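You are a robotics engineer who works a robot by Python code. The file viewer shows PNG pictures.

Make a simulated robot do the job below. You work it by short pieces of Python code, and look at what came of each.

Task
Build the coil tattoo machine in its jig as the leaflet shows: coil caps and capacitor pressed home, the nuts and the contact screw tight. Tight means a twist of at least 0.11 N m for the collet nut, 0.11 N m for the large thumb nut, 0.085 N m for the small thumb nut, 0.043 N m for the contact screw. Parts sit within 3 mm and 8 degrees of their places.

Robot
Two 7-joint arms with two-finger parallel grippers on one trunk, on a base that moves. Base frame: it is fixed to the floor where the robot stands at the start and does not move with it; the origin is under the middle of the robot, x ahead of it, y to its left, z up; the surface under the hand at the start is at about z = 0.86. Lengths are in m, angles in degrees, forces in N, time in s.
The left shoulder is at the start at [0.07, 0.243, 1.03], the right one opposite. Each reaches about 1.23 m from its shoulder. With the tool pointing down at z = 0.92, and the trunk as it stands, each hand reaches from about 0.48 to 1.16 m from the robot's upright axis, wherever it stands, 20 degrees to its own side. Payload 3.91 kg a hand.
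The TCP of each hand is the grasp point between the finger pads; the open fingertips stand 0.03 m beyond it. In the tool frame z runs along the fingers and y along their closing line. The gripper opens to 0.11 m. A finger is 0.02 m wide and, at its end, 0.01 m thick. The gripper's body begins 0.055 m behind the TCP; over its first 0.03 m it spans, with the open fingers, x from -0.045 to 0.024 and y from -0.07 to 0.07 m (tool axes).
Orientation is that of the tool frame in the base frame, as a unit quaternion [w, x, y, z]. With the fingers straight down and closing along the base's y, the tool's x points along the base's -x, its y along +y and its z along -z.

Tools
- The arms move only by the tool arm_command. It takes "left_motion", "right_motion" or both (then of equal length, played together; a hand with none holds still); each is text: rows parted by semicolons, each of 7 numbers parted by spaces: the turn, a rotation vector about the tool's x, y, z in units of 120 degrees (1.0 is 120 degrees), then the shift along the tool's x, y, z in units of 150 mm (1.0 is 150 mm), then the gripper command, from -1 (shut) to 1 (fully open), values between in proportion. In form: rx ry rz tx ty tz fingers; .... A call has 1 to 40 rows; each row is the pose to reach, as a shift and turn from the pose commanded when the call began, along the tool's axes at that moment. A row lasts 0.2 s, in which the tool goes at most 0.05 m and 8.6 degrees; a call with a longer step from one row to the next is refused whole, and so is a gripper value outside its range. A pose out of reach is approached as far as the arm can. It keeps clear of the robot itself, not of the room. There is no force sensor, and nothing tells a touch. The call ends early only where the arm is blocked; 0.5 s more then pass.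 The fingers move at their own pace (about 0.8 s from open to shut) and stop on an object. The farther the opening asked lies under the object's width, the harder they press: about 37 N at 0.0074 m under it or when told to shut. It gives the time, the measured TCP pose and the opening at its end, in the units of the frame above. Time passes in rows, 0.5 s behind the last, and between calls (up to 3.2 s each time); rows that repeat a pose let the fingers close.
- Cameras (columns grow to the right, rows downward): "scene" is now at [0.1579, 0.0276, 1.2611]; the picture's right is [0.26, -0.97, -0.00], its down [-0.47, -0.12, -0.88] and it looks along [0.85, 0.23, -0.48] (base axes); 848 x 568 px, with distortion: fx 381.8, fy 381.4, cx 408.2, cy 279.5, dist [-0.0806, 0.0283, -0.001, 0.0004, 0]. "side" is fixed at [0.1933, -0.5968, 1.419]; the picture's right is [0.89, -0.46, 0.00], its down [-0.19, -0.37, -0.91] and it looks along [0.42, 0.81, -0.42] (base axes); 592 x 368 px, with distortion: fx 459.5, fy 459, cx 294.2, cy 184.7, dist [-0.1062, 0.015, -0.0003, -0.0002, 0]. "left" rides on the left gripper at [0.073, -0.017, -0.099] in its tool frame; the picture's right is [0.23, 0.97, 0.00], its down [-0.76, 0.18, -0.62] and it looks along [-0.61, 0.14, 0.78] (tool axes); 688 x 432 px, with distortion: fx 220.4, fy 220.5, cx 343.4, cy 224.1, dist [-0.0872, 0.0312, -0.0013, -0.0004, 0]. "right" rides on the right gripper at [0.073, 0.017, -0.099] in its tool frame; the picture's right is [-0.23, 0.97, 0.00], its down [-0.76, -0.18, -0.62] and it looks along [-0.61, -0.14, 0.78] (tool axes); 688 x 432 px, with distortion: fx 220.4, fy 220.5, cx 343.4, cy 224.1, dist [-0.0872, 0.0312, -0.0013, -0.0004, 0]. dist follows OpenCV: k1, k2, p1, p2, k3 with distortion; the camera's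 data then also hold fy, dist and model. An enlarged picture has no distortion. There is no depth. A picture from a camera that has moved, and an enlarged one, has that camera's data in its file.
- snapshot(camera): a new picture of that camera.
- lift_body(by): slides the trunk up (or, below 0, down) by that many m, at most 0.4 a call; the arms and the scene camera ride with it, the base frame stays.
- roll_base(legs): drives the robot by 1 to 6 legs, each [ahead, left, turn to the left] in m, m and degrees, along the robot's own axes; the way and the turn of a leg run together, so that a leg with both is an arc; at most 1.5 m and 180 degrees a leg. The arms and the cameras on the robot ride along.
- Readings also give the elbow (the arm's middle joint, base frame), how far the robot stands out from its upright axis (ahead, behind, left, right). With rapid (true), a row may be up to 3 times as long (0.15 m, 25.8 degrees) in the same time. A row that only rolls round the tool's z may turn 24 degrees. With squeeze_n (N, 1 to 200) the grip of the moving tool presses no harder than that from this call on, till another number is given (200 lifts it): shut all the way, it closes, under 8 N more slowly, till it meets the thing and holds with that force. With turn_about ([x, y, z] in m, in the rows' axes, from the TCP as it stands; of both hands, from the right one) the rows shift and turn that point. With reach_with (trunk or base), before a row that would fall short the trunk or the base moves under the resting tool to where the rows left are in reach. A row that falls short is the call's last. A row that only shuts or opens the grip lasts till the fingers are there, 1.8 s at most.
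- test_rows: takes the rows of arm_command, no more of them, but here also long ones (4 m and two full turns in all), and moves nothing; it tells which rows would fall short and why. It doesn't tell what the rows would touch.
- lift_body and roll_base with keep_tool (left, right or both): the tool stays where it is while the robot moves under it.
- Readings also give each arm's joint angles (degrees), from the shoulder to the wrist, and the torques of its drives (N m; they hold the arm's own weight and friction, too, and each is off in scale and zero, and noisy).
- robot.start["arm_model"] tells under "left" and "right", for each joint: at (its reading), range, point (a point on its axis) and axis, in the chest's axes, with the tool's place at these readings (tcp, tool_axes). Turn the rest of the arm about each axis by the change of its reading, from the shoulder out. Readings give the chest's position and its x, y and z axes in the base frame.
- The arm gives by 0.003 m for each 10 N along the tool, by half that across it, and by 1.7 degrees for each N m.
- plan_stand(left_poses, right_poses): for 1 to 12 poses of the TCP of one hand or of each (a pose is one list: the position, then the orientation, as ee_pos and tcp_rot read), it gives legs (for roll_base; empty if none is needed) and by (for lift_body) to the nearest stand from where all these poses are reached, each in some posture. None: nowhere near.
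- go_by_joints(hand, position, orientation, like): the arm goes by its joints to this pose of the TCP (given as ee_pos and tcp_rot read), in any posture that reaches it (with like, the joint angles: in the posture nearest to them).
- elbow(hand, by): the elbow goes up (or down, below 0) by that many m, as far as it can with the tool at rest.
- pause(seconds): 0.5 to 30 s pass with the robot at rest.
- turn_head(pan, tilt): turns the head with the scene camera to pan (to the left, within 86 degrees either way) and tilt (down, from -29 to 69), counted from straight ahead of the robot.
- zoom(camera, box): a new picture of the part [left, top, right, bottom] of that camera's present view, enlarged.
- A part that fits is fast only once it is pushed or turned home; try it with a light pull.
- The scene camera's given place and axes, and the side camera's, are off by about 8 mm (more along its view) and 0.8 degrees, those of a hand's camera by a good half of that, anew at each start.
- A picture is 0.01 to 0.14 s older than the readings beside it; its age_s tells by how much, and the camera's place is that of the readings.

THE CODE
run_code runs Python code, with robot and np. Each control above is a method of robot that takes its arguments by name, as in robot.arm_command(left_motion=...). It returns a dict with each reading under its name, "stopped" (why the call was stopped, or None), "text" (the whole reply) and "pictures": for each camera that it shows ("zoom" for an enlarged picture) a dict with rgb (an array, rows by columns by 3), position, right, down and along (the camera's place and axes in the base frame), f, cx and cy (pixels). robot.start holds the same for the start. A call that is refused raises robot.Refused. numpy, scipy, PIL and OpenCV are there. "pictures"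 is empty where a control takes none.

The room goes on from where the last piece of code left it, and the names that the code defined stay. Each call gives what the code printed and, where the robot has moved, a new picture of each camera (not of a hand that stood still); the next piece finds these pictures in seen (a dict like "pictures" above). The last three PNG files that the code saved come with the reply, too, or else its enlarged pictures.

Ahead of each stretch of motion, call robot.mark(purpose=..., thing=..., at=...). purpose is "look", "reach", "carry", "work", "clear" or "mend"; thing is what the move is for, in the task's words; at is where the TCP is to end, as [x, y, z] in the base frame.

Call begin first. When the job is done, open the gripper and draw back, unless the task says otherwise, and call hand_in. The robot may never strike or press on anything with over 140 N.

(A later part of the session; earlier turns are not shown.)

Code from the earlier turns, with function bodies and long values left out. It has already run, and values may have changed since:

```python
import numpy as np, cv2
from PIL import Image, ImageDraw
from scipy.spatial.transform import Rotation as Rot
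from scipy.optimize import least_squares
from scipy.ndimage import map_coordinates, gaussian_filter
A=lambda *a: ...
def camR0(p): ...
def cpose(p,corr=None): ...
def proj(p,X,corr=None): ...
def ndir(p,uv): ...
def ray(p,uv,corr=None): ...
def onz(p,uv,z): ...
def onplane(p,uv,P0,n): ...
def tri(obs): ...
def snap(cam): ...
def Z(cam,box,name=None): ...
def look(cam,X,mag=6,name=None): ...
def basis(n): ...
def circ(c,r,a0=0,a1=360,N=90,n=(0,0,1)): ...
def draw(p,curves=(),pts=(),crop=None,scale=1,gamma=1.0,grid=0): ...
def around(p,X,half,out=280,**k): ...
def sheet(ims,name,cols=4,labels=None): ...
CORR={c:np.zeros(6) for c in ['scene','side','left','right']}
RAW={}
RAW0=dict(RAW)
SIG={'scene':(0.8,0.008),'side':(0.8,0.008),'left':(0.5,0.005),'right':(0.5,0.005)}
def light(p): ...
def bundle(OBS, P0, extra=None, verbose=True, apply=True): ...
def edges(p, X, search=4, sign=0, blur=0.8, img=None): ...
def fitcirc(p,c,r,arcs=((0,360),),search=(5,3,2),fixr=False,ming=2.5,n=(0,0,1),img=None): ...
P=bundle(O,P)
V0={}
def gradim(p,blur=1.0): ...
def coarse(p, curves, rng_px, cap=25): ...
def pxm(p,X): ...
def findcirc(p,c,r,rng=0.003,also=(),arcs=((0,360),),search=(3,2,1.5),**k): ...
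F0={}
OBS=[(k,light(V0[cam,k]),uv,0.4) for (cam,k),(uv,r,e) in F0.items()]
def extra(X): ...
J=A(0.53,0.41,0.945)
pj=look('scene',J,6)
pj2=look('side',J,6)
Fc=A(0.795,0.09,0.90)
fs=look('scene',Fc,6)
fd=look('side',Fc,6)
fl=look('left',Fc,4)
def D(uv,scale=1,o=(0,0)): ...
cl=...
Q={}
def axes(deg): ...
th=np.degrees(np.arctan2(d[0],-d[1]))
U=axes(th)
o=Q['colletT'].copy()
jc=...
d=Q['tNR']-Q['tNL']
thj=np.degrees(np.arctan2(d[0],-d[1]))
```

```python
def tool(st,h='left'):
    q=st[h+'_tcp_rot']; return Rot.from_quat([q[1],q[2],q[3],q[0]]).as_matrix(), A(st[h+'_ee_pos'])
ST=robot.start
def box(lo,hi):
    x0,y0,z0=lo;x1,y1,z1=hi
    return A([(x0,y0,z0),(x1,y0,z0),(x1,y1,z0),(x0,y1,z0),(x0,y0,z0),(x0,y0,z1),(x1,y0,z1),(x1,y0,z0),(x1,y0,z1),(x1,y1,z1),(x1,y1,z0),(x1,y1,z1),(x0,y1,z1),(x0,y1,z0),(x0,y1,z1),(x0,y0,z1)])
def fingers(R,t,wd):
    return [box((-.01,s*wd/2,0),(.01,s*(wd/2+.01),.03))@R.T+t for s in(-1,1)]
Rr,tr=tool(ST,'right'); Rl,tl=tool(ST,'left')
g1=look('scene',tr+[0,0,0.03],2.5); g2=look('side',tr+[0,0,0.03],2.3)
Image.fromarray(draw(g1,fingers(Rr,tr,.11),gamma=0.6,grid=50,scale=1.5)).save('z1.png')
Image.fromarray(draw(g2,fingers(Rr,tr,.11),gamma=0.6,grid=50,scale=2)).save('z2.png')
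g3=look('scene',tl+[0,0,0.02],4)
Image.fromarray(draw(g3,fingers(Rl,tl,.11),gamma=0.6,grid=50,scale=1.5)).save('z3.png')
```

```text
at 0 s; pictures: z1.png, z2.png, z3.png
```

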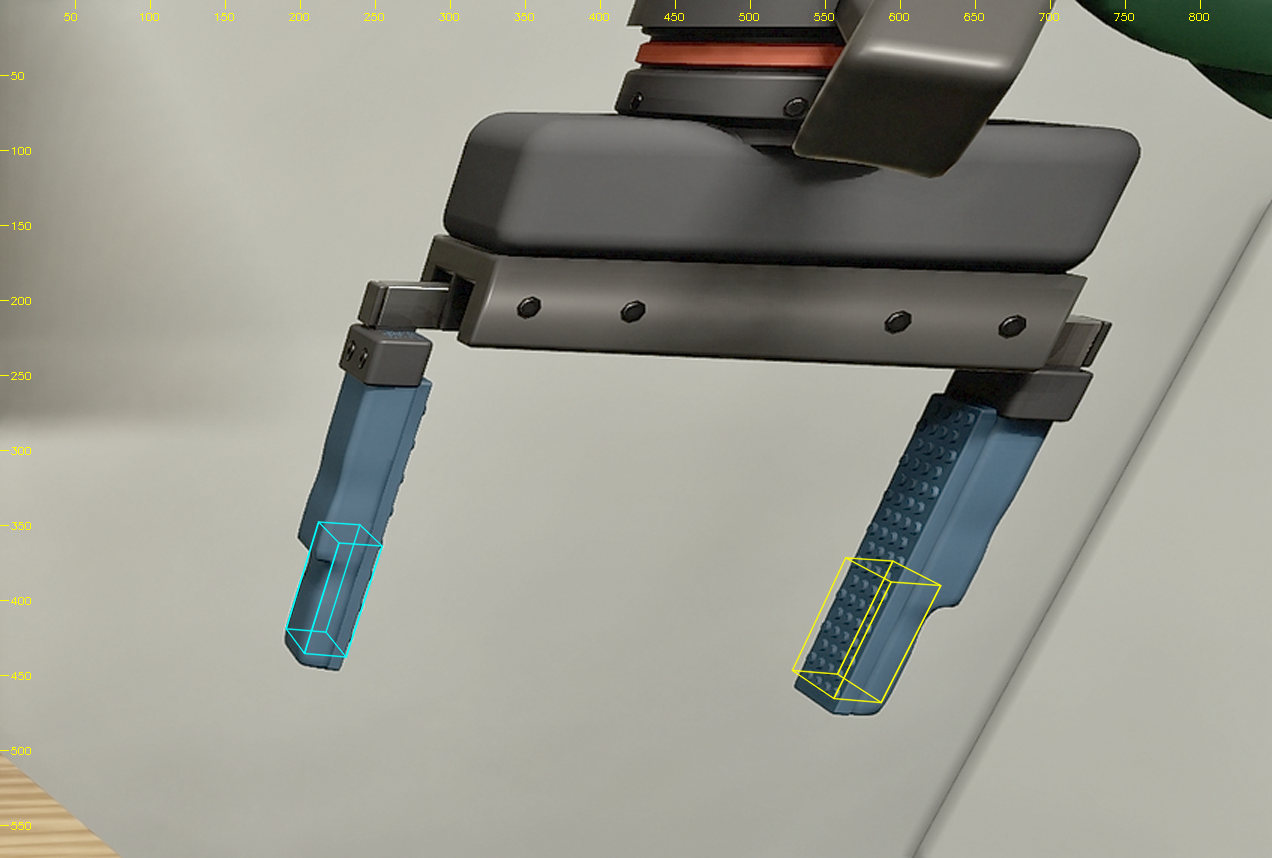

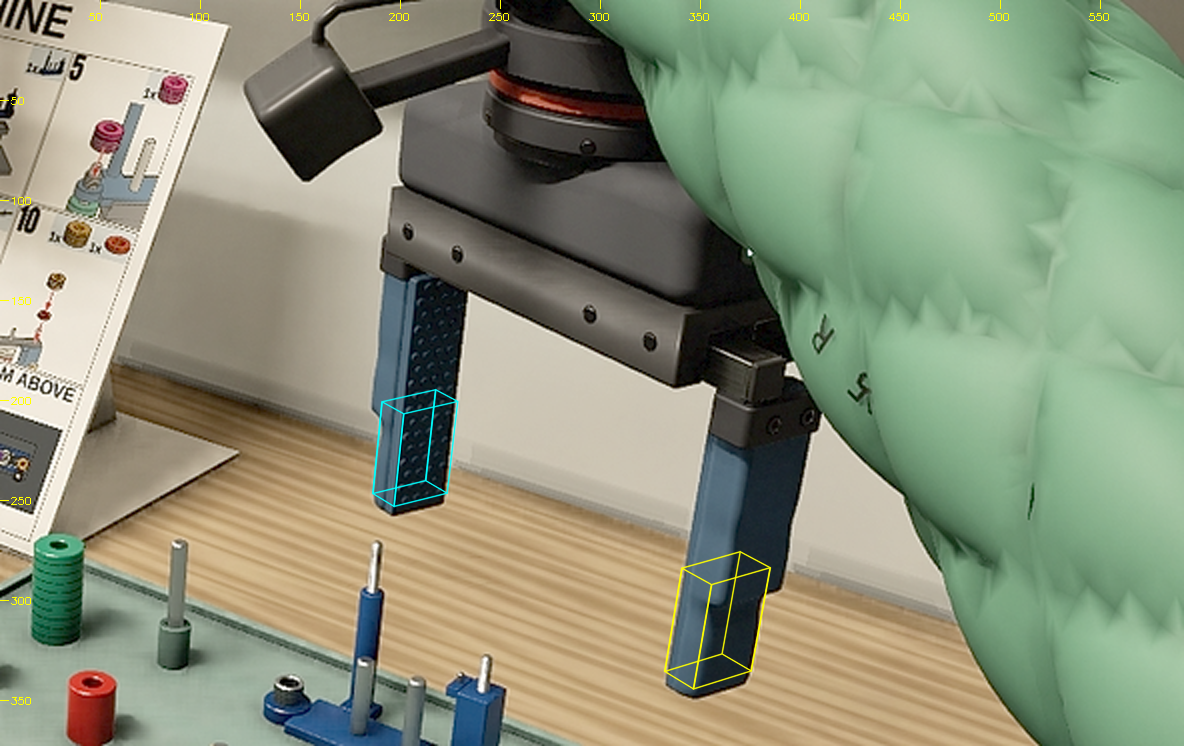

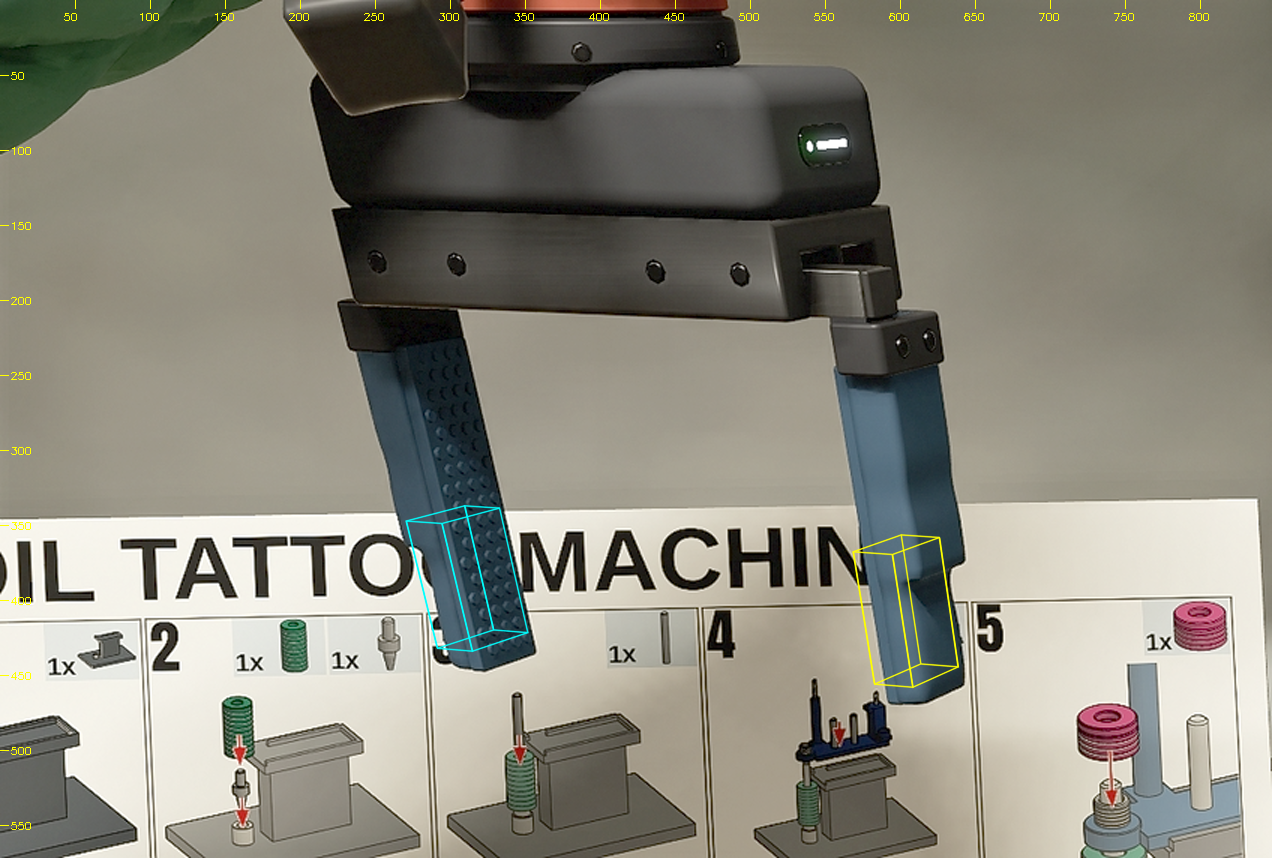

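```python
TS={}
for i,(a,b) in enumerate(zip([(179,259),(262,272),(439,298),(498,304)],[(739,274),(655,271),(456,264),(376,262)])):
    X,e=tri([(RAW['left'],a),(g3,D(b,1.5))]); TS[i]=(X-tl)@Rl; print('L',TS[i]*1e3,e)
for i,(a,b,c) in enumerate(zip([(199,309),(257,303),(425,283),(503,271)],[(1012,326),(897,321),(632,310),(528,306)],[(649,341),(589,313),(457,253),(407,231)])):
    X,e=tri([(RAW['right'],a),(g1,D(b,1.5)),(g2,D(c,2))]); print('R',(X-tr)@Rr*1e3,e)
def blob(p,uv,rad):
    # centroid of a dark/high-contrast blob by ellipse fit on radial edges
    im=cv2.GaussianBlur(p['rgb'].astype(float).mean(2),(0,0),.7); return im
ims=[];SV={}
for cam,h,uvs in [('left','left',[(179,259),(262,272),(439,298),(498,304)]),('right','right',[(199,309),(257,303),(425,283),(503,271)])]:
    for i,uv in enumerate(uvs):
        R_,t_=tool(ST,h); X=onplane(RAW[cam],A(uv),t_+R_[:,0]*0.016,R_[:,0])
        p=look(cam,X); SV[cam,h,i]=(p,X); ims.append(around(p,X,0.005,200,gamma=.5,pts=[X]))
for cam,h,g,uvs,sc in [('scene','left',g3,[(739,274),(655,271),(456,264),(376,262)],1.5),('scene','right',g1,[(1012,326),(897,321),(632,310),(528,306)],1.5),('side','right',g2,[(649,341),(589,313),(457,253),(407,231)],2)]:
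    for i,uv in enumerate(uvs):
        R_,t_=tool(ST,h); X=onplane(g,D(uv,sc),t_+R_[:,0]*0.016,R_[:,0])
        p=look(cam,X); SV[cam,h,i]=(p,X); ims.append(around(p,X,0.005,200,gamma=.5,pts=[X]))
sheet(ims,'z1.png',4)
```

```text
L [ 22.0299 -46.7311 -59.4624] [0.44, 0.44]
L [ 21.881  -26.0649 -59.2398] [0.35, 0.35]
L [ 20.067   25.6538 -58.5227] [0.23, 0.23]
L [ 20.157  46.948 -58.285] [0.14, 0.14]
R [ 23.5393 -46.1192 -60.7376] [0.41, 0.44, 0.17]
R [ 23.336  -25.233  -60.7566] [0.3, 0.4, 0.18]
R [ 22.9507  24.9399 -60.798 ] [0.48, 0.36, 0.33]
R [ 22.9509  45.7709 -60.7212] [0.48, 0.3, 0.34]
at 0 s; pictures: z1.png
```

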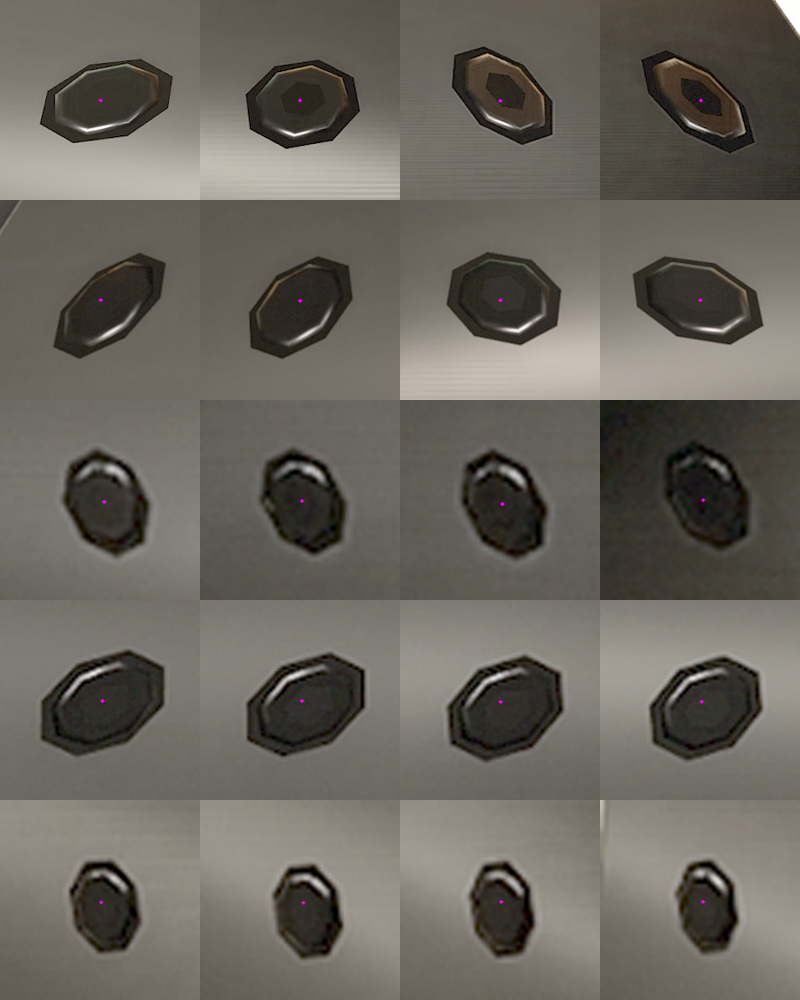

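```python
lib4 = r'''
from scipy import ndimage as ndi
def screwfit(p,X,Rt):
    n=Rt[:,0]; g=np.linspace(-.0055,.0055,111); a,b=np.meshgrid(g,g)
    W=X+a.reshape(-1,1)*Rt[:,1]+b.reshape(-1,1)*Rt[:,2]; uv=proj(p,W)
    V=map_coordinates(p['rgb'].astype(float).mean(2),[uv[:,1],uv[:,0]],order=1,mode='nearest').reshape(a.shape); V=np.log(gaussian_filter(V,1)+8)
    c=np.zeros(2)
    for it in range(3):
        ang=np.radians(np.arange(0,360,5)); rr=np.linspace(.0019,.0039,41)
        pa=c[0]+np.outer(np.cos(ang),rr); pb=c[1]+np.outer(np.sin(ang),rr)
        S=map_coordinates(V,[(pb+.0055)/1e-4,(pa+.0055)/1e-4],order=1,mode='nearest'); G=np.gradient(gaussian_filter(S,(0,1.5)),axis=1)
        if it==0: r=rr[G.argmax(1)]
        else: r=rr[(G*np.exp(-((rr-r0)/.0004)**2)).argmax(1)]
        f=lambda x:r-x[2]-x[0]*np.cos(ang)-x[1]*np.sin(ang)
        s=least_squares(f,[0,0,.0029],x_scale=1e-4,loss='cauchy',f_scale=1.5e-4); c=c+s.x[:2]; r0=s.x[2]
    Xc=X+c[0]*Rt[:,1]+c[1]*Rt[:,2]
    return proj(p,Xc),r0,float(np.median(np.abs(s.fun)))
def bundle2(OBS,P0,extra=None,verbose=True,apply=True,sn=(0.0003,0.05)):
    # OBS: (name, pic, uv, sigma_px, stop, hand or None); with a hand the point is fixed in that hand's tool frame
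    names=sorted({o[0] for o in OBS}); cams=list(CORR); nc=len(cams)*6; npnt=3*len(names)
    keys=sorted({(o[4],o[5]) for o in OBS if o[5]}|{(o[4],o[1]['cam']) for o in OBS if o[1]['cam'] in('left','right')})
    x0=np.concatenate([CORR[c] for c in cams]+[P0[n] for n in names]+[np.zeros(6*len(keys))])
    nd=np.array([ndir(o[1],o[2])[0] for o in OBS])
    R0=np.array([o[1]['R0'] if 'R0' in o[1] else camR0(o[1]) for o in OBS]); T0=np.array([o[1]['position'] for o in OBS])
    ci=np.array([cams.index(o[1]['cam']) for o in OBS]); pi=np.array([names.index(o[0]) for o in OBS])
    w=np.array([o[1]['f']/o[3] for o in OBS])
    kp=np.array([keys.index((o[4],o[5])) if o[5] else len(keys) for o in OBS])
    kc=np.array([keys.index((o[4],o[1]['cam'])) if o[1]['cam'] in('left','right') else len(keys) for o in OBS])
    TR=np.array([TOOLS[k][0] for k in keys]+[np.eye(3)]); TT=np.array([TOOLS[k][1] for k in keys]+[np.zeros(3)])
    def ores(x):
        C=x[:nc].reshape(-1,6); X=x[nc:nc+npnt].reshape(-1,3)[pi]; N=np.vstack([x[nc+npnt:].reshape(-1,6),np.zeros(6)])
        dR=Rot.from_rotvec(N[:,:3]).as_matrix()
        X=np.einsum('nij,nj->ni',(dR@TR)[kp],X)+TT[kp]+N[kp,3:]
        X=np.einsum('nji,nj->ni',dR[kc],X-TT[kc]-N[kc,3:])+TT[kc]
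        Y=np.einsum('ni,nij->nj',X-T0,R0)-C[ci,3:]
        Y=np.einsum('ni,nij->nj',Y,Rot.from_rotvec(C[:,:3]).as_matrix()[ci])
        return (Y[:,:2]/Y[:,2:]-nd[:,:2])*w[:,None]
    def f(x):
        C=x[:nc].reshape(-1,6); pr=[]
        for i,c in enumerate(cams):
            a,t=SIG[c]; pr+=list(C[i,:3]/np.radians(a*.7))+list(C[i,3:]/(A(.6,.6,1.2)*t))
        ex=extra({n:x[nc+3*i:nc+3*i+3] for i,n in enumerate(names)}) if extra else []
        N=x[nc+npnt:].reshape(-1,6)/A([np.radians(sn[1])]*3+[sn[0]]*3)
        r=ores(x); m=np.linalg.norm(r,axis=1,keepdims=True); r=r*np.sqrt(2*(np.sqrt(1+m*m/4)-1)*4+1e-12)/(m+1e-6)
        return np.concatenate([r.ravel(),pr,ex,(x[nc:nc+npnt]-x0[nc:nc+npnt])/0.3,N.ravel()])
    s=least_squares(f,x0,x_scale=1e-3,method='lm',max_nfev=40*len(x0))
    cov=np.linalg.inv(s.jac.T@s.jac); sd=np.sqrt(np.diag(cov)); r=ores(s.x)
    if apply:
        for i,c in enumerate(cams): CORR[c]=s.x[6*i:6*i+6].copy()
    out={n:s.x[nc+3*i:nc+3*i+3].copy() for i,n in enumerate(names)}
    global NOISE,PSD
    NOISE={k:s.x[nc+npnt+6*i:nc+npnt+6*i+6] for i,k in enumerate(keys)}; PSD={n:sd[nc+3*i:nc+3*i+3] for i,n in enumerate(names)}
    if verbose:
        for i,c in enumerate(cams):
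            m=ci==i; v=s.x[6*i:6*i+6]
            print(c,'rot',np.degrees(v[:3]).round(2),'t',(v[3:]*1e3).round(1),'sd',np.degrees(sd[6*i:6*i+3]).round(2),(sd[6*i+3:6*i+6]*1e3).round(1),'rms',np.sqrt((r[m]**2).mean()).round(2) if m.any() else None)
        for o,e in zip(OBS,r):
            if np.linalg.norm(e)>3.5: print('  big',o[0],o[1]['cam'],o[4],e.round(1))
    return out
'''
open('lib4.py','w').write(lib4); exec(lib4)
TOOLS={(0,'left'):tool(ST,'left'),(0,'right'):tool(ST,'right')}
OBS=[(k,light(V0[cam,k]),uv,0.5,0,None) for (cam,k),(uv,r,e) in F0.items()]
for (cam,h,i),(p,X) in SV.items():
    R_,t_=TOOLS[0,h]; X=onplane(p,proj(p,X),t_+R_[:,0]*0.0225,R_[:,0])
    uv,r0,e=screwfit(p,X,R_); print(cam,h,i,(uv-proj(p,X)).round(1),round(r0*1e3,2),round(e*1e3,2))
    OBS.append((f's{i}',light(p),uv,1.5 if cam==h else 0.6,0,h))
for i,y in enumerate([-.046,-.025,.025,.046]): P[f's{i}']=A(.0225,y,-.06)
def extra(X):
    e=[(X[a][2]-X[b][2])/0.0001 for a,b in [('brass1','brass2'),('cap1','cap2'),('coil1','coil2')]]
    for i in (1,2,3): e+=[(X[f's{i}'][0]-X['s0'][0])/2e-5,(X[f's{i}'][2]-X['s0'][2])/2e-5]
    e+=[(X['s0'][1]+X['s3'][1])/5e-5,(X['s1'][1]+X['s2'][1])/5e-5]
    return e
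P.update(bundle2(OBS,P,extra,sn=(0.0006,0.1)))
for k in ['s0','s1','s2','s3','brass1','pink','socket','collet']: print(k,P[k],PSD[k])
print(NOISE)
```

```text
left left 0 [ 9.1 -1.7] 2.29 0.04
left left 1 [3.8 1.9] 2.29 0.04
left left 2 [ 2.2 -7.2] 2.3 0.04
left left 3 [-3.4 -0.9] 2.33 0.03
right right 0 [8.4 3.7] 2.35 0.03
right right 1 [0.2 4.6] 2.34 0.04
right right 2 [ 3.1 -3.7] 2.31 0.04
right right 3 [-4.5 -1.7] 2.31 0.04
scene left 0 [0.5 0.2] 2.25 0.05
scene left 1 [0.3 0.2] 2.26 0.04
scene left 2 [0.3 0.1] 2.27 0.03
scene left 3 [ 0.8 -1. ] 2.34 0.04
scene right 0 [0.  0.9] 2.32 0.02
scene right 1 [1.4 1.5] 2.31 0.05
scene right 2 [1.6 2.4] 2.3 0.04
scene right 3 [1.4 2.3] 2.3 0.05
side right 0 [1.  1.1] 2.28 0.03
side right 1 [1.  2.3] 2.27 0.04
side right 2 [0.2 1.7] 2.25 0.04
side right 3 [1.  1.1] 2.25 0.04
scene rot [-0.11  0.01 -0.28] t [-3.8 -6.7 -0.5] sd [0.14 0.07 0.05] [1.  2.1 2.9] rms 0.2
side rot [-0.47 -0.4  -0.16] t [1.7 2.6 6.8] sd [0.09 0.08 0.11] [2.3 2.4 2.2] rms 0.41
left rot [-0.39 -0.15  0.07] t [0.6 1.1 1.9] sd [0.17 0.09 0.06] [0.6 1.8 3.1] rms 0.2
right rot [-0.2   0.53 -0.5 ] t [-2.8 -2.4 -0.1] sd [0.15 0.07 0.05] [0.6 1.8 3.1] rms 0.34
s0 [ 0.0228 -0.0459 -0.0607] [0.0025 0.0001 0.0027]
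s1 [ 0.0228 -0.0252 -0.0607] [0.0025 0.0001 0.0027]
s2 [ 0.0228  0.0252 -0.0607] [0.0025 0.0001 0.0027]
s3 [ 0.0228  0.0459 -0.0607] [0.0025 0.0001 0.0027]
brass1 [0.5685 0.0415 0.8723] [0.0026 0.0005 0.0027]
pink [0.5429 0.1067 0.8773] [0.0026 0.0005 0.0027]
socket [0.5086 0.4666 0.8861] [0.0027 0.0012 0.0029]
collet [0.7778 0.1374 0.881 ] [0.0027 0.0005 0.0029]
{(0, 'left'): array([-0.0015, -0.0005,  0.0011,  0.0002, -0.    , -0.0001]), (0, 'right'): array([ 0.0012, -0.0005, -0.0002, -0.0003, -0.0001,  0.0001])}
at 0 s; pictures: none, as the robot has not moved
```

```python
ims=[];FV={}
for cam,h,s in [('scene','right',-1),('scene','right',1),('side','right',1),('side','right',-1),('scene','left',1),('scene','left',-1),('left','left',1),('left','left',-1),('right','right',1)]:
    R_,t_=TOOLS[0,h]; X=t_+R_@A(0,s*.058,.022)
    p=look(cam,X); FV[cam,h,s]=p; ims.append(around(p,X,0.022,400,gamma=.5,curves=fingers(R_,t_,.11)))
sheet(ims,'z1.png',3)
```

```text
at 0 s; pictures: z1.png
```

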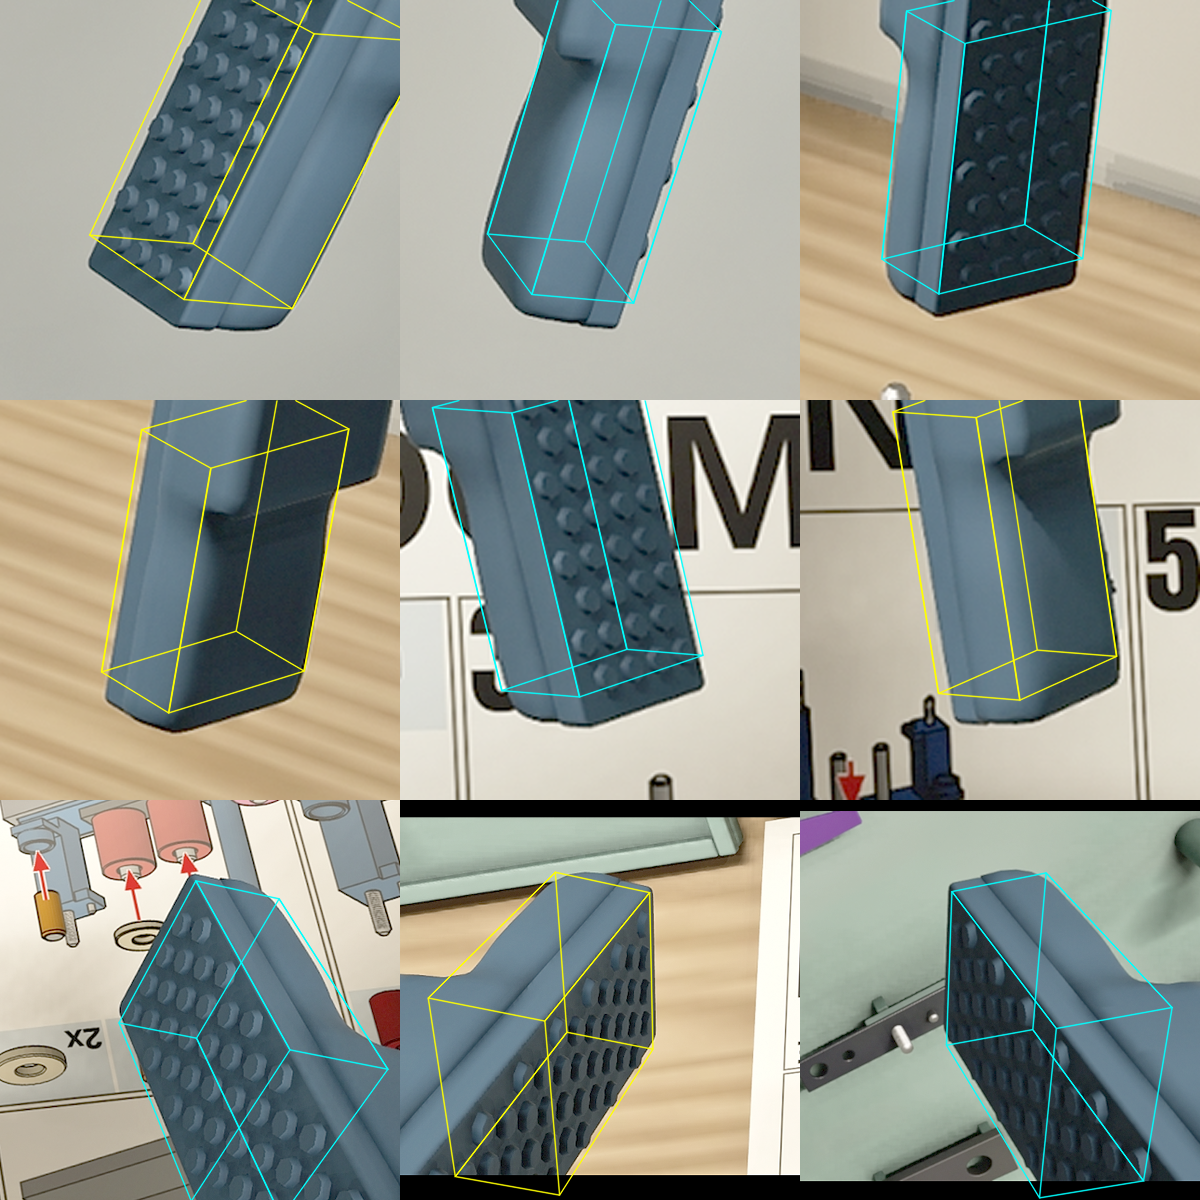

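```python
def unaround(p,X,half,out,xy):
    uv=proj(p,A(X)); R,t=cpose(p); h=int(round(half*p['f']/((A(X)-t)@R[:,2]))); u,v=int(round(uv[0])),int(round(uv[1]))
    return D(xy,out/(2*h),(u-h,v-h))
ck={('scene','right',-1):((179,327),(89,264)),('side','right',1):((139,316),(275,282)),('scene','left',1):((186,327),(304,288)),('left','left',1):((194,75),(119,212)),('left','left',-1):((253,87),(255,240)),('right','right',1):((149,85),(145,238)),('scene','right',1):((217,326),None)}
for (cam,h,s),cs in ck.items():
    R_,t_=TOOLS[0,h]; X=t_+R_@A(0,s*.058,.022); p=FV[cam,h,s]
    for sx,c in zip((1,-1),cs):
        if c is None: continue
        n=f'f{sx:+d}{s:+d}'; P[n]=A(sx*.0098,s*.0555,.03); OBS.append((n,light(p),unaround(p,X,.022,400,c),2.0 if cam==h else 1.2,0,h))
extra0=extra
def extra(X):
    e=extra0(X); a=X['f+1+1']
    for sx in(1,-1):
        for s in(1,-1): e+=list((X[f'f{sx:+d}{s:+d}']*A(sx,s,1)-a)/5e-5)
    e+=[(a[2]-.03)/1e-4,(a[1]-.0555)/5e-4]
    return e
P.update(bundle2(OBS,P,extra,sn=(0.0006,0.1)))
for k in ['s0','s1','f+1+1','brass1','pink','socket','collet']: print(k,P[k],PSD[k])
lib5=r'''
def Ryaw(az,tilt=None):
    a=np.radians(az); x=A(np.cos(a),np.sin(a),0); z=A(0,0,-1); return np.column_stack([x,np.cross(z,x),z])
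def azof(R): return np.degrees(np.arctan2(R[1,0],R[0,0]))%360
def quat(R):
    q=Rot.from_matrix(R).as_quat(); return [float(q[3]),float(q[0]),float(q[1]),float(q[2])]
def gcmd(w): return float(np.clip(w/0.055-1,-1,1))
def rowtext(poses,R0,t0):
    out=[]
    for R,t,w in poses:
        rv=np.degrees(Rot.from_matrix(R0.T@R).as_rotvec())/120; s=R0.T@(t-t0)/0.15
        out.append(' '.join('%.6f'%v for v in [*rv,*s,gcmd(w)]))
    return '; '.join(out)
'''
open('lib5.py','w').write(lib5); exec(lib5)
R0,t0=tool(ST,'left')
for nm,pos,az in [('tip',(0.516,0.17,0.925),111.5),('tip hi',(0.516,0.17,1.03),111.5),('jig hi',(0.53,0.42,1.12),111.5),('jig',(0.51,0.466,0.925),111.5),('brass2',(0.641,-0.145,0.895),111.5),('yoke',(0.85,-0.03,0.9),111.5),('frame',(0.8,0.08,0.92),111.5),('pink',(0.543,0.107,0.895),200)]:
    r=robot.test_rows(left_motion=rowtext([(Ryaw(az),A(pos),.11)],R0,t0)); print(nm,r['text'])
```

```text
scene rot [ 0.01  0.01 -0.3 ] t [-3.9 -8.3 -2.1] sd [0.13 0.06 0.05] [0.8 1.2 0.9] rms 0.43
side rot [-0.41 -0.43 -0.2 ] t [1.6 0.7 6.2] sd [0.09 0.07 0.1 ] [1.2 1.5 1.4] rms 0.49
left rot [-0.37 -0.26  0.07] t [ 0.9  2.5 -1. ] sd [0.14 0.06 0.05] [0.1 0.3 0.3] rms 0.38
right rot [-0.24  0.65 -0.53] t [-3.2 -1.  -3. ] sd [0.13 0.05 0.05] [0.1 0.4 0.3] rms 0.53
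s0 [ 0.0235 -0.0458 -0.0639] [0.0003 0.0001 0.0002]
s1 [ 0.0235 -0.0251 -0.0639] [0.0003 0.0001 0.0002]
f+1+1 [0.0098 0.0559 0.03  ] [0.0001 0.0001 0.0001]
brass1 [0.568  0.0416 0.876 ] [0.0007 0.0005 0.0006]
pink [0.5423 0.1066 0.8809] [0.0007 0.0005 0.0007]
socket [0.5076 0.4652 0.8903] [0.0009 0.0011 0.0009]
collet [0.7768 0.1373 0.8851] [0.0008 0.0005 0.0007]
tip every row is in reach
tip hi every row is in reach
jig hi every row is in reach
jig every row is in reach
brass2 left hand would fall short: row 1 (row 1: the arm would meet the other arm; short by 0.078 m and 8.0 degrees; the last pose is in reach with the trunk moved by 0.05 m; with reach_with the robot looks for a place from which the rows are in reach)
yoke every row is in reach
frame every row is in reach
pink every row is in reach
at 0 s; pictures: scene, side
```

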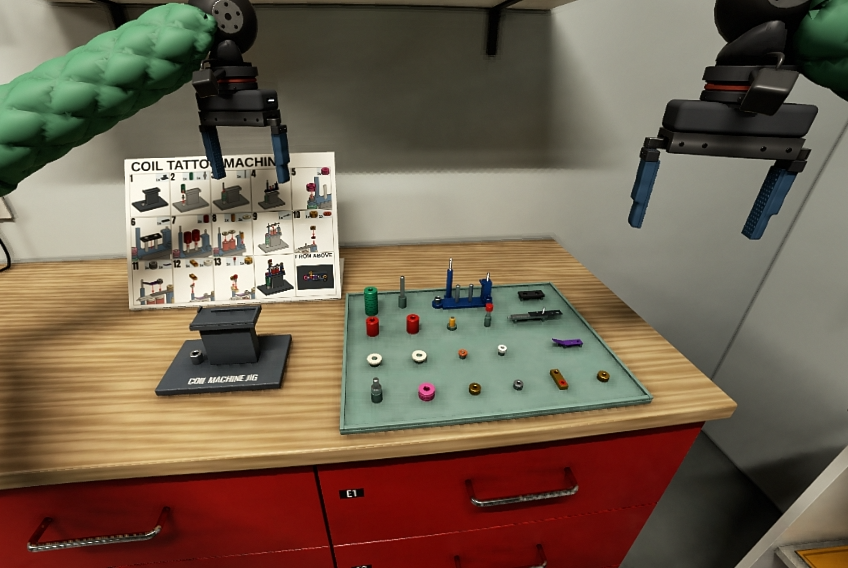

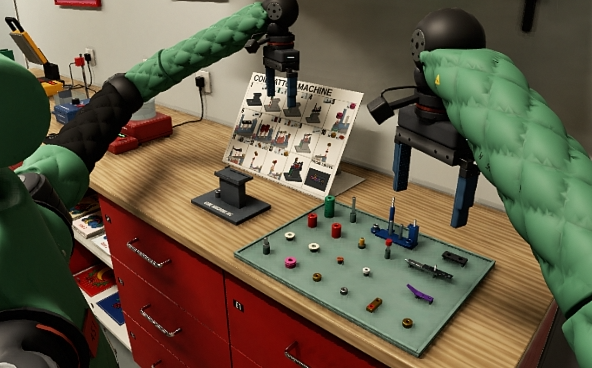

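```python
lib6=r'''
def cylc(C,c,r,z0,z1,top='far',bot=True,sides=True,m=12,bev=0.0):
    # visible outline of an upright cylinder seen from C
    d=A(C)[:2]-A(c)[:2]; a=np.degrees(np.arctan2(d[1],d[0])); b=np.degrees(np.arccos(min(r/np.linalg.norm(d),1))); out=[]
    if sides:
        for s in (1,-1):
            if sides is not True and sides!=s: continue
            q=A(c[0]+r*np.cos(np.radians(a+s*b)),c[1]+r*np.sin(np.radians(a+s*b)),0); h=z1-z0
            out.append(q+np.outer(np.linspace(z0+min(.001,h*.25),z1-min(.001,h*.25),14),[0,0,1]))
    if top: out.append(circ((c[0],c[1],z1-bev),r-bev,a+b+m,a+360-b-m,30))
    if top=='all': out.append(circ((c[0],c[1],z1-bev),r-bev,a-b+m,a+b-m,30))
    if bot: out.append(circ((c[0],c[1],z0+bev),r-bev,a-b+m,a+b-m,30))
    return out
def fitmodel(views,model,x0,search=(6,4,2.5,2),scale=1e-3,prior=None,ming=2.0,fs=.5):
    # model(x,p)-> list of 3D curves visible in picture p
    x=A(x0).copy(); x00=x.copy(); prior=np.full(len(x),.02) if prior is None else A(prior)
    for sr in search:
        dat=[]
        for p in views:
            cv=model(x,p); Es=[];Ns=[];Ms=[]
            for X in cv:
                E,g=edges(p,X,sr); uv=proj(p,X); tg=np.gradient(uv,axis=0); tg/=np.linalg.norm(tg,axis=1,keepdims=True)+1e-12
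                Es.append(E); Ns.append(np.column_stack([tg[:,1],-tg[:,0]])); Ms.append(g>ming)
            dat.append((np.vstack(Es),np.vstack(Ns),np.concatenate(Ms)))
        def f(x):
            r=[(((proj(p,np.vstack(model(x,p)))-E)*N).sum(1))[M] for p,(E,N,M) in zip(views,dat)]
            return np.concatenate(r+[(x-x00)/prior*.5])
        s=least_squares(f,x,x_scale=scale,loss='cauchy',f_scale=fs*max(1,sr/3)); x=s.x
    k=0;e=[]
    for E,N,M in dat:
        e.append((round(float(np.median(np.abs(s.fun[k:k+M.sum()]))),2) if M.sum() else None,round(float(M.mean()),2))); k+=M.sum()
    return x,e
def CP(p): return cpose(p)[1]
'''
open('lib6.py','w').write(lib6); exec(lib6)
P['tip'],e=tri([(V0['scene','tip'],proj(V0['scene','tip'],A(0.5165,0.171,0.905))),(V0['side','tip'],proj(V0['side','tip'],A(0.5165,0.171,0.905)))])
dims={'pink':(11.5,14),'brass1':(8,9),'brass2':(8,9),'grey':(6.5,9),'cap1':(11.2,3.5),'cap2':(11.2,3.5),'washer':(7,2.5),'spacer':(7,6),'coil1':(11,28),'coil2':(11,28),'grip':(12.5,50),'socket':(9,16)}
ims=[];lab=[];CY={}
for k,(r,h) in dims.items():
    vs=[V0['scene',k],V0['side',k]]
    mod=lambda x,p: cylc(CP(p),x[:2],x[2],x[3],x[4],sides=(True if (k!='socket' or p['cam']=='scene') else -1))
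    c=P[k]; x,e=fitmodel(vs,mod,[c[0],c[1],r/1e3,c[2]+.0005-h/1e3,c[2]+.0005]); CY[k]=x
    print(k,(x*1e3).round(1),'h',round((x[4]-x[3])*1e3,1),'hole',(c*1e3).round(1),e)
    for p in vs: ims.append(around(p,(x[0],x[1],(x[3]+x[4])/2),max(.016,h/1e3*.65),220,curves=mod(x,p),gamma=.7)); lab.append(k)
sheet(ims,'z1.png',6,lab)
ims=[]
for k,X in [('tip',A(.5165,.171,.89)),('tube',A(.757,.2,.90)),('capac',A(.712,.098,.88)),('cscrew',A(.737,.036,.89))]:
    for cam in('scene','side'):
        p=look(cam,X); V0[cam,k+'b']=p
        cv=[A([X*[1,1,0]+[0,0,z]+s*A(cpose(p)[0][:,0])*.012 for s in(.9,1.2)]) for z in np.arange(.865,.94,.005)]
        ims.append(around(p,X,.04,400,curves=cv,gamma=.7))
sheet(ims,'z2.png',4)
```

```text
pink [542.3 106.6  11.4 867.6 881. ] h 13.4 hole [542.3 106.6 880.9] [(0.28, 1.0), (0.3, 1.0)]
brass1 [568.   41.6   8.5 867.7 875.9] h 8.2 hole [568.   41.6 876. ] [(0.3, 1.0), (0.37, 1.0)]
brass2 [ 641.5 -143.9    8.5  867.6  875.9] h 8.3 hole [ 641.4 -143.9  875.9] [(0.25, 1.0), (0.23, 1.0)]
grey [591.9 -18.7   7.  867.6 875.9] h 8.4 hole [591.7 -18.6 876.1] [(0.25, 1.0), (0.32, 1.0)]
cap1 [586.2 199.1  11.1 875.8 879.4] h 3.5 hole [586.1 199.1 879.1] [(0.15, 1.0), (0.19, 1.0)]
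cap2 [611.7 134.1  11.1 876.  879.5] h 3.5 hole [611.8 134.1 879.1] [(0.17, 1.0), (0.26, 1.0)]
washer [637.7  69.2   6.9 877.9 878. ] h 0.1 hole [637.5  69.2 878.1] [(0.06, 1.0), (0.11, 1.0)]
spacer [661.6   8.9   6.7 875.7 881.2] h 5.5 hole [661.5   8.9 881. ] [(0.25, 1.0), (0.27, 1.0)]
coil1 [660.3 228.4  10.8 867.9 895.4] h 27.5 hole [660.2 228.4 895.2] [(0.2, 1.0), (0.15, 1.0)]
coil2 [686.  163.5  10.8 867.9 895.3] h 27.4 hole [686.  163.5 895.2] [(0.17, 1.0), (0.14, 1.0)]
grip [720.7 252.3  12.3 867.8 917.3] h 49.5 hole [720.4 252.3 917.3] [(0.26, 1.0), (0.17, 1.0)]
socket [507.6 465.2   8.8 873.5 890.5] h 17.0 hole [507.6 465.2 890.3] [(0.18, 1.0), (0.55, 0.81)]
at 0 s; pictures: z1.png, z2.png
```

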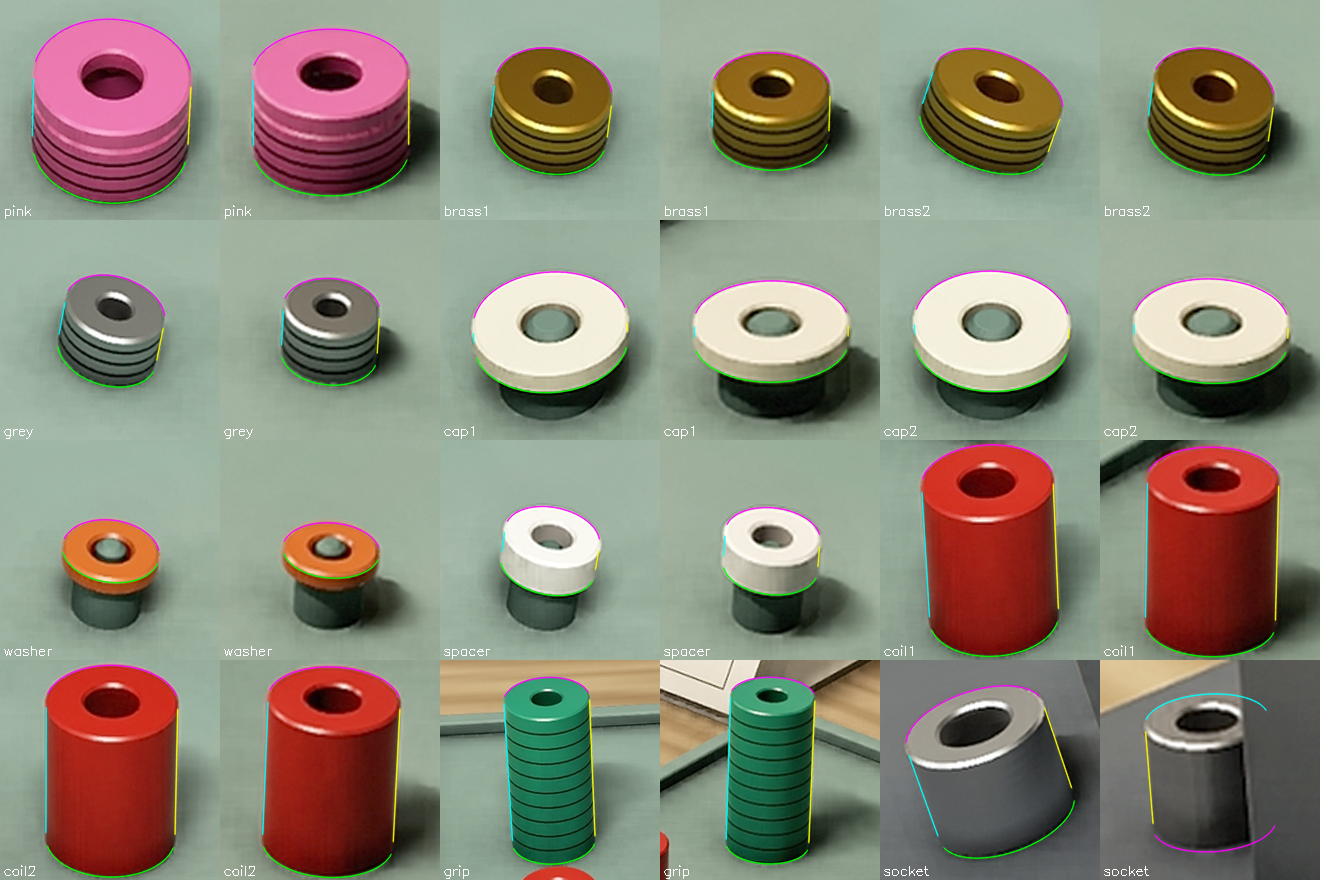

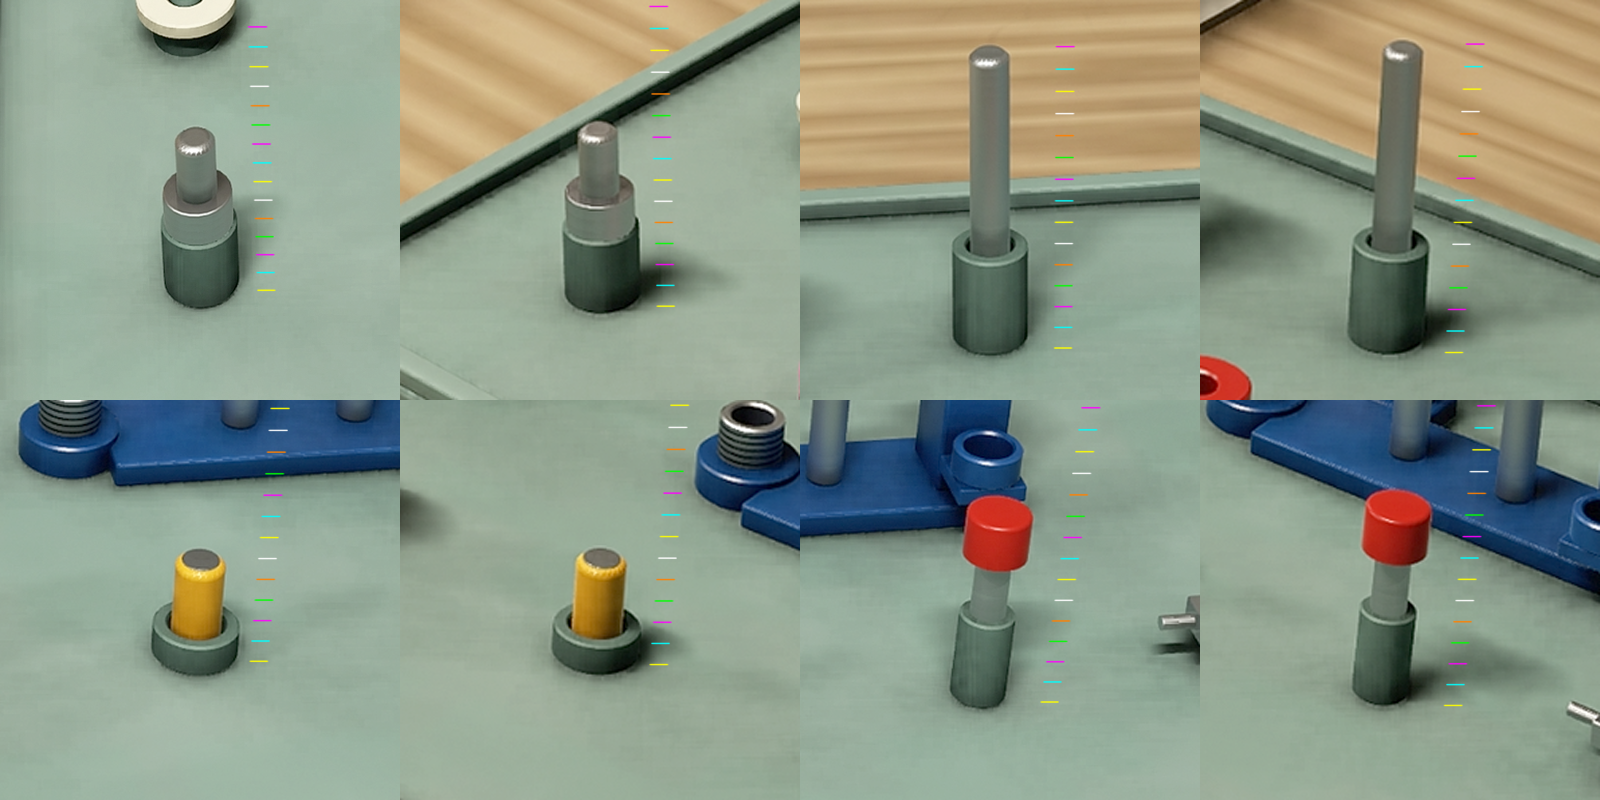

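```python
vs=[V0['scene','tipb'],V0['side','tipb']]
mod=lambda x,p: cylc(CP(p),x[:2],x[2],x[3]+.003,x[4],bot=False,bev=.0006)+cylc(CP(p),x[:2],x[5],x[6],x[3],top=None,bot=False)+[circ((x[0],x[1],x[3]),x[5],np.degrees(np.arctan2(CP(p)[1]-x[1],CP(p)[0]-x[0]))-130,np.degrees(np.arctan2(CP(p)[1]-x[1],CP(p)[0]-x[0]))+130,40)]
x,e=fitmodel(vs,mod,[.5163,.1715,.004,.8916,.9056,.007,.8836],prior=[.02]*6+[1e-5]); print('tip',x*1e3,e); CY['tip']=x
P['tip']=A(x[0],x[1],x[4])
lib7=r'''
def path(pts,rad=0.04,step=0.0005):
    pts=[A(p) for p in pts]; pts=[pts[0]]+[b for a,b in zip(pts,pts[1:]) if np.linalg.norm(b-a)>1e-7]; out=[pts[0]]
    rads=list(rad) if np.ndim(rad) else [rad]*len(pts)
    def line(a,b):
        n=max(1,int(np.linalg.norm(b-a)/step)); return [a+(b-a)*k/n for k in range(1,n+1)]
    for i in range(1,len(pts)-1):
        a,b,c=pts[i-1:i+2]; l1=np.linalg.norm(b-a); l2=np.linalg.norm(c-b)
        r1=min(rads[i-1],l1*(1 if i==1 else .5)); r2=min(rads[i-1]*2,l2*.5) if l2>l1 else min(rads[i-1],l2*(1 if i==len(pts)-2 else .5))
        if l1>l2: r1=min(rads[i-1]*2,l1*.5)
        s=b+(a-b)/l1*r1; e=b+(c-b)/l2*r2
        if np.linalg.norm(s-out[-1])>1e-7: out+=line(out[-1],s)
        n=max(2,int((r1+r2)/step)); out+=[(1-t)**2*s+2*t*(1-t)*b+t*t*e for t in np.linspace(0,1,n+1)[1:]]
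    if len(pts)>1 and np.linalg.norm(pts[-1]-out[-1])>1e-7: out+=line(out[-1],pts[-1])
    return np.array(out)
def sm(x,a=0,b=1):
    x=np.clip((x-a)/max(b-a,1e-9),0,1); return .5*x+.5*x*x*(3-2*x)
def plan(pts,az=None,w=None,h='left',v=0.2,acc=0.3,v0=None,v1=None,d0=0.0,d1=0.0,rad=0.03,azs=(0,1),ws=(0,1),start=None):
    c=start or CMD[h]; X=path([c['t']]+list(pts),rad); az=c['az'] if az is None else az; w=c['w'] if w is None else w
    s=np.concatenate([[0],np.cumsum(np.linalg.norm(np.diff(X,axis=0),axis=1))]); L=s[-1]
    vm=np.full(len(s),float(v))
    if v0: vm[s<=d0]=v0
    if v1: vm[s>=L-d1]=v1
    da=abs(az-c['az'])
    if da>1e-6:
        g=np.gradient(sm(s/L,*azs),s)*da; vm=np.minimum(vm,40/np.maximum(g,1e-9))
    vm[0]=vm[-1]=0
    for i in range(1,len(s)): vm[i]=min(vm[i],np.sqrt(vm[i-1]**2+2*acc*(s[i]-s[i-1])))
    for i in range(len(s)-2,-1,-1): vm[i]=min(vm[i],np.sqrt(vm[i+1]**2+2*acc*(s[i+1]-s[i])))
    T=np.concatenate([[0],np.cumsum(2*np.diff(s)/np.maximum(vm[1:]+vm[:-1],2e-3))]); n=max(1,int(np.ceil(T[-1]/.2)))
    ss=np.interp(np.arange(1,n+1)/n*T[-1],T,s)
    return [dict(t=A([np.interp(q,s,X[:,k]) for k in range(3)]),az=c['az']+(az-c['az'])*sm(q/L,*azs),w=c['w']+(w-c['w'])*sm(q/L,*ws)) for q in ss]
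def RC(c,h): return Rot.from_rotvec(c.get('tilt',np.zeros(3))).as_matrix()@Ryaw(c['az'])
def txt(rows,h):
    c=CMD[h]; return rowtext([(RC(r,h),r['t'],r['w']) for r in rows],RC(c,h),c['t'])
def after(r,hands=('left',),show=True):
    global ST,SID
    ST=r; SID+=1
    for c in ('scene','side','left','right'):
        if c in r.get('pictures',{}): r['pictures'][c]['cam']=c; RAW[c]=r['pictures'][c]
        else: snap(c)
    rec={'cam':{c:light(RAW[c]) for c in RAW},'st':{k:v for k,v in r.items() if k!='pictures'},'cmd':{h:dict(CMD[h]) for h in CMD}}; LOG[SID]=rec
    for h in ('left','right'): TOOLS[SID,h]=tool(r,h)
    if show:
        for h in hands:
            R,t=tool(r,h); e=np.degrees(Rot.from_matrix(R@RC(CMD[h],h).T).as_rotvec())
            print(f'#{SID} t={r["time_s"]} {h} pos',t,'err mm',((t-CMD[h]['t'])*1e3).round(1),'deg',e.round(2),'w',r[h+'_grip_width'],'stopped',r['stopped'])
            print('   q',r[h+'_joint angles'],'tq',r[h+'_joint torques'],'chest z',r['chest position'][2])
def run(rows,h='left',show=True,**k):
    assert len(rows)<=40,len(rows)
    r=robot.arm_command(**{h+'_motion':txt(rows,h)},**k); CMD[h]=dict(rows[-1]); after(r,(h,),show)
    if r['stopped']: print(r['text'])
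    return r
def hold(c,n=1,**k): return [dict(c,**k) for _ in range(n)]
def mark(purpose,thing,at): robot.mark(purpose=purpose,thing=thing,at=[round(float(v),4) for v in at])
UP=A(0,0,1)
'''
open('lib7.py','w').write(lib7); exec(lib7)
SID=0; LOG={0:{'cam':{c:light(RAW0[c]) for c in RAW0},'st':{k:v for k,v in ST.items() if k!='pictures'}}}
CMD={h:dict(t=tool(ST,h)[1],az=180.,w=.11) for h in('left','right')}
LOG[0]['cmd']={h:dict(CMD[h]) for h in CMD}
AZ=111.5
tg=A(*P['tip'][:2],0.9056+0.03+0.015)
rows=plan([tg+UP*0.05,tg],az=AZ,w=0.028,azs=(0,.85))
print(len(rows)); print(robot.test_rows(left_motion=txt(rows,'left'))['text'])
mark('reach','tip',A(*P['tip'][:2],0.923))
r=run(rows); print(r['text'])
```

```text
tip [516.67   171.5846   3.9717 892.8383 906.6554   6.9181 883.6   ] [(0.17, 1.0), (0.25, 1.0)]
14
every row is in reach
#1 t=4.0 left pos [0.5151 0.1712 0.9536] err mm [-1.6 -0.4  3. ] deg [ 0.25 -0.03  0.1 ] w 0.028 stopped None
   q [100.5, 54.2, -84.4, 136.3, 104.0, -95.3, 14.5] tq [28.66, -3.5, 14.53, -1.93, -0.06, -0.16, 0.25] chest z 1.0263
time_s: 4.0
left_ee_pos: [0.5151, 0.1712, 0.9536]
left_tcp_rot: [-0.001, 0.562, 0.827, 0.002]
left_grip_width: 0.028
left_joint angles: [100.5, 54.2, -84.4, 136.3, 104.0, -95.3, 14.5]
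left_joint torques: [28.66, -3.5, 14.53, -1.93, -0.06, -0.16, 0.25]
left_elbow: [0.4085, 0.6595, 1.094]
right_ee_pos: [0.6158, -0.1762, 1.15]
right_tcp_rot: [-0.001, 0.0, 1.0, -0.001]
right_grip_width: 0.1099
right_joint angles: [100.8, 44.8, -65.2, 114.4, -68.2, 115.4, -103.8]
right_joint torques: [36.34, -1.14, 17.24, -6.99, 0.26, 0.1, 0.35]
right_elbow: [0.4677, -0.6011, 1.1208]
left joints allow a turn about the tool's z of: [190.0, -160.0]
trunk travel left (down, up): [-0.475, 0.465]
robot x, y, heading: [-0.0005, 0.0004, 0.1]
stands out: [0.672, 0.27, 0.741, 0.691]
chest position: [0.0084, 0.0003, 1.0263]
chest axes: [[1.0, 0.0, -0.0086], [0.0, 1.0, -0.0003], [0.0086, 0.0003, 1.0]]
head pan, tilt: [14.9, 28.4]
at 4 s; pictures: scene, left, side
```

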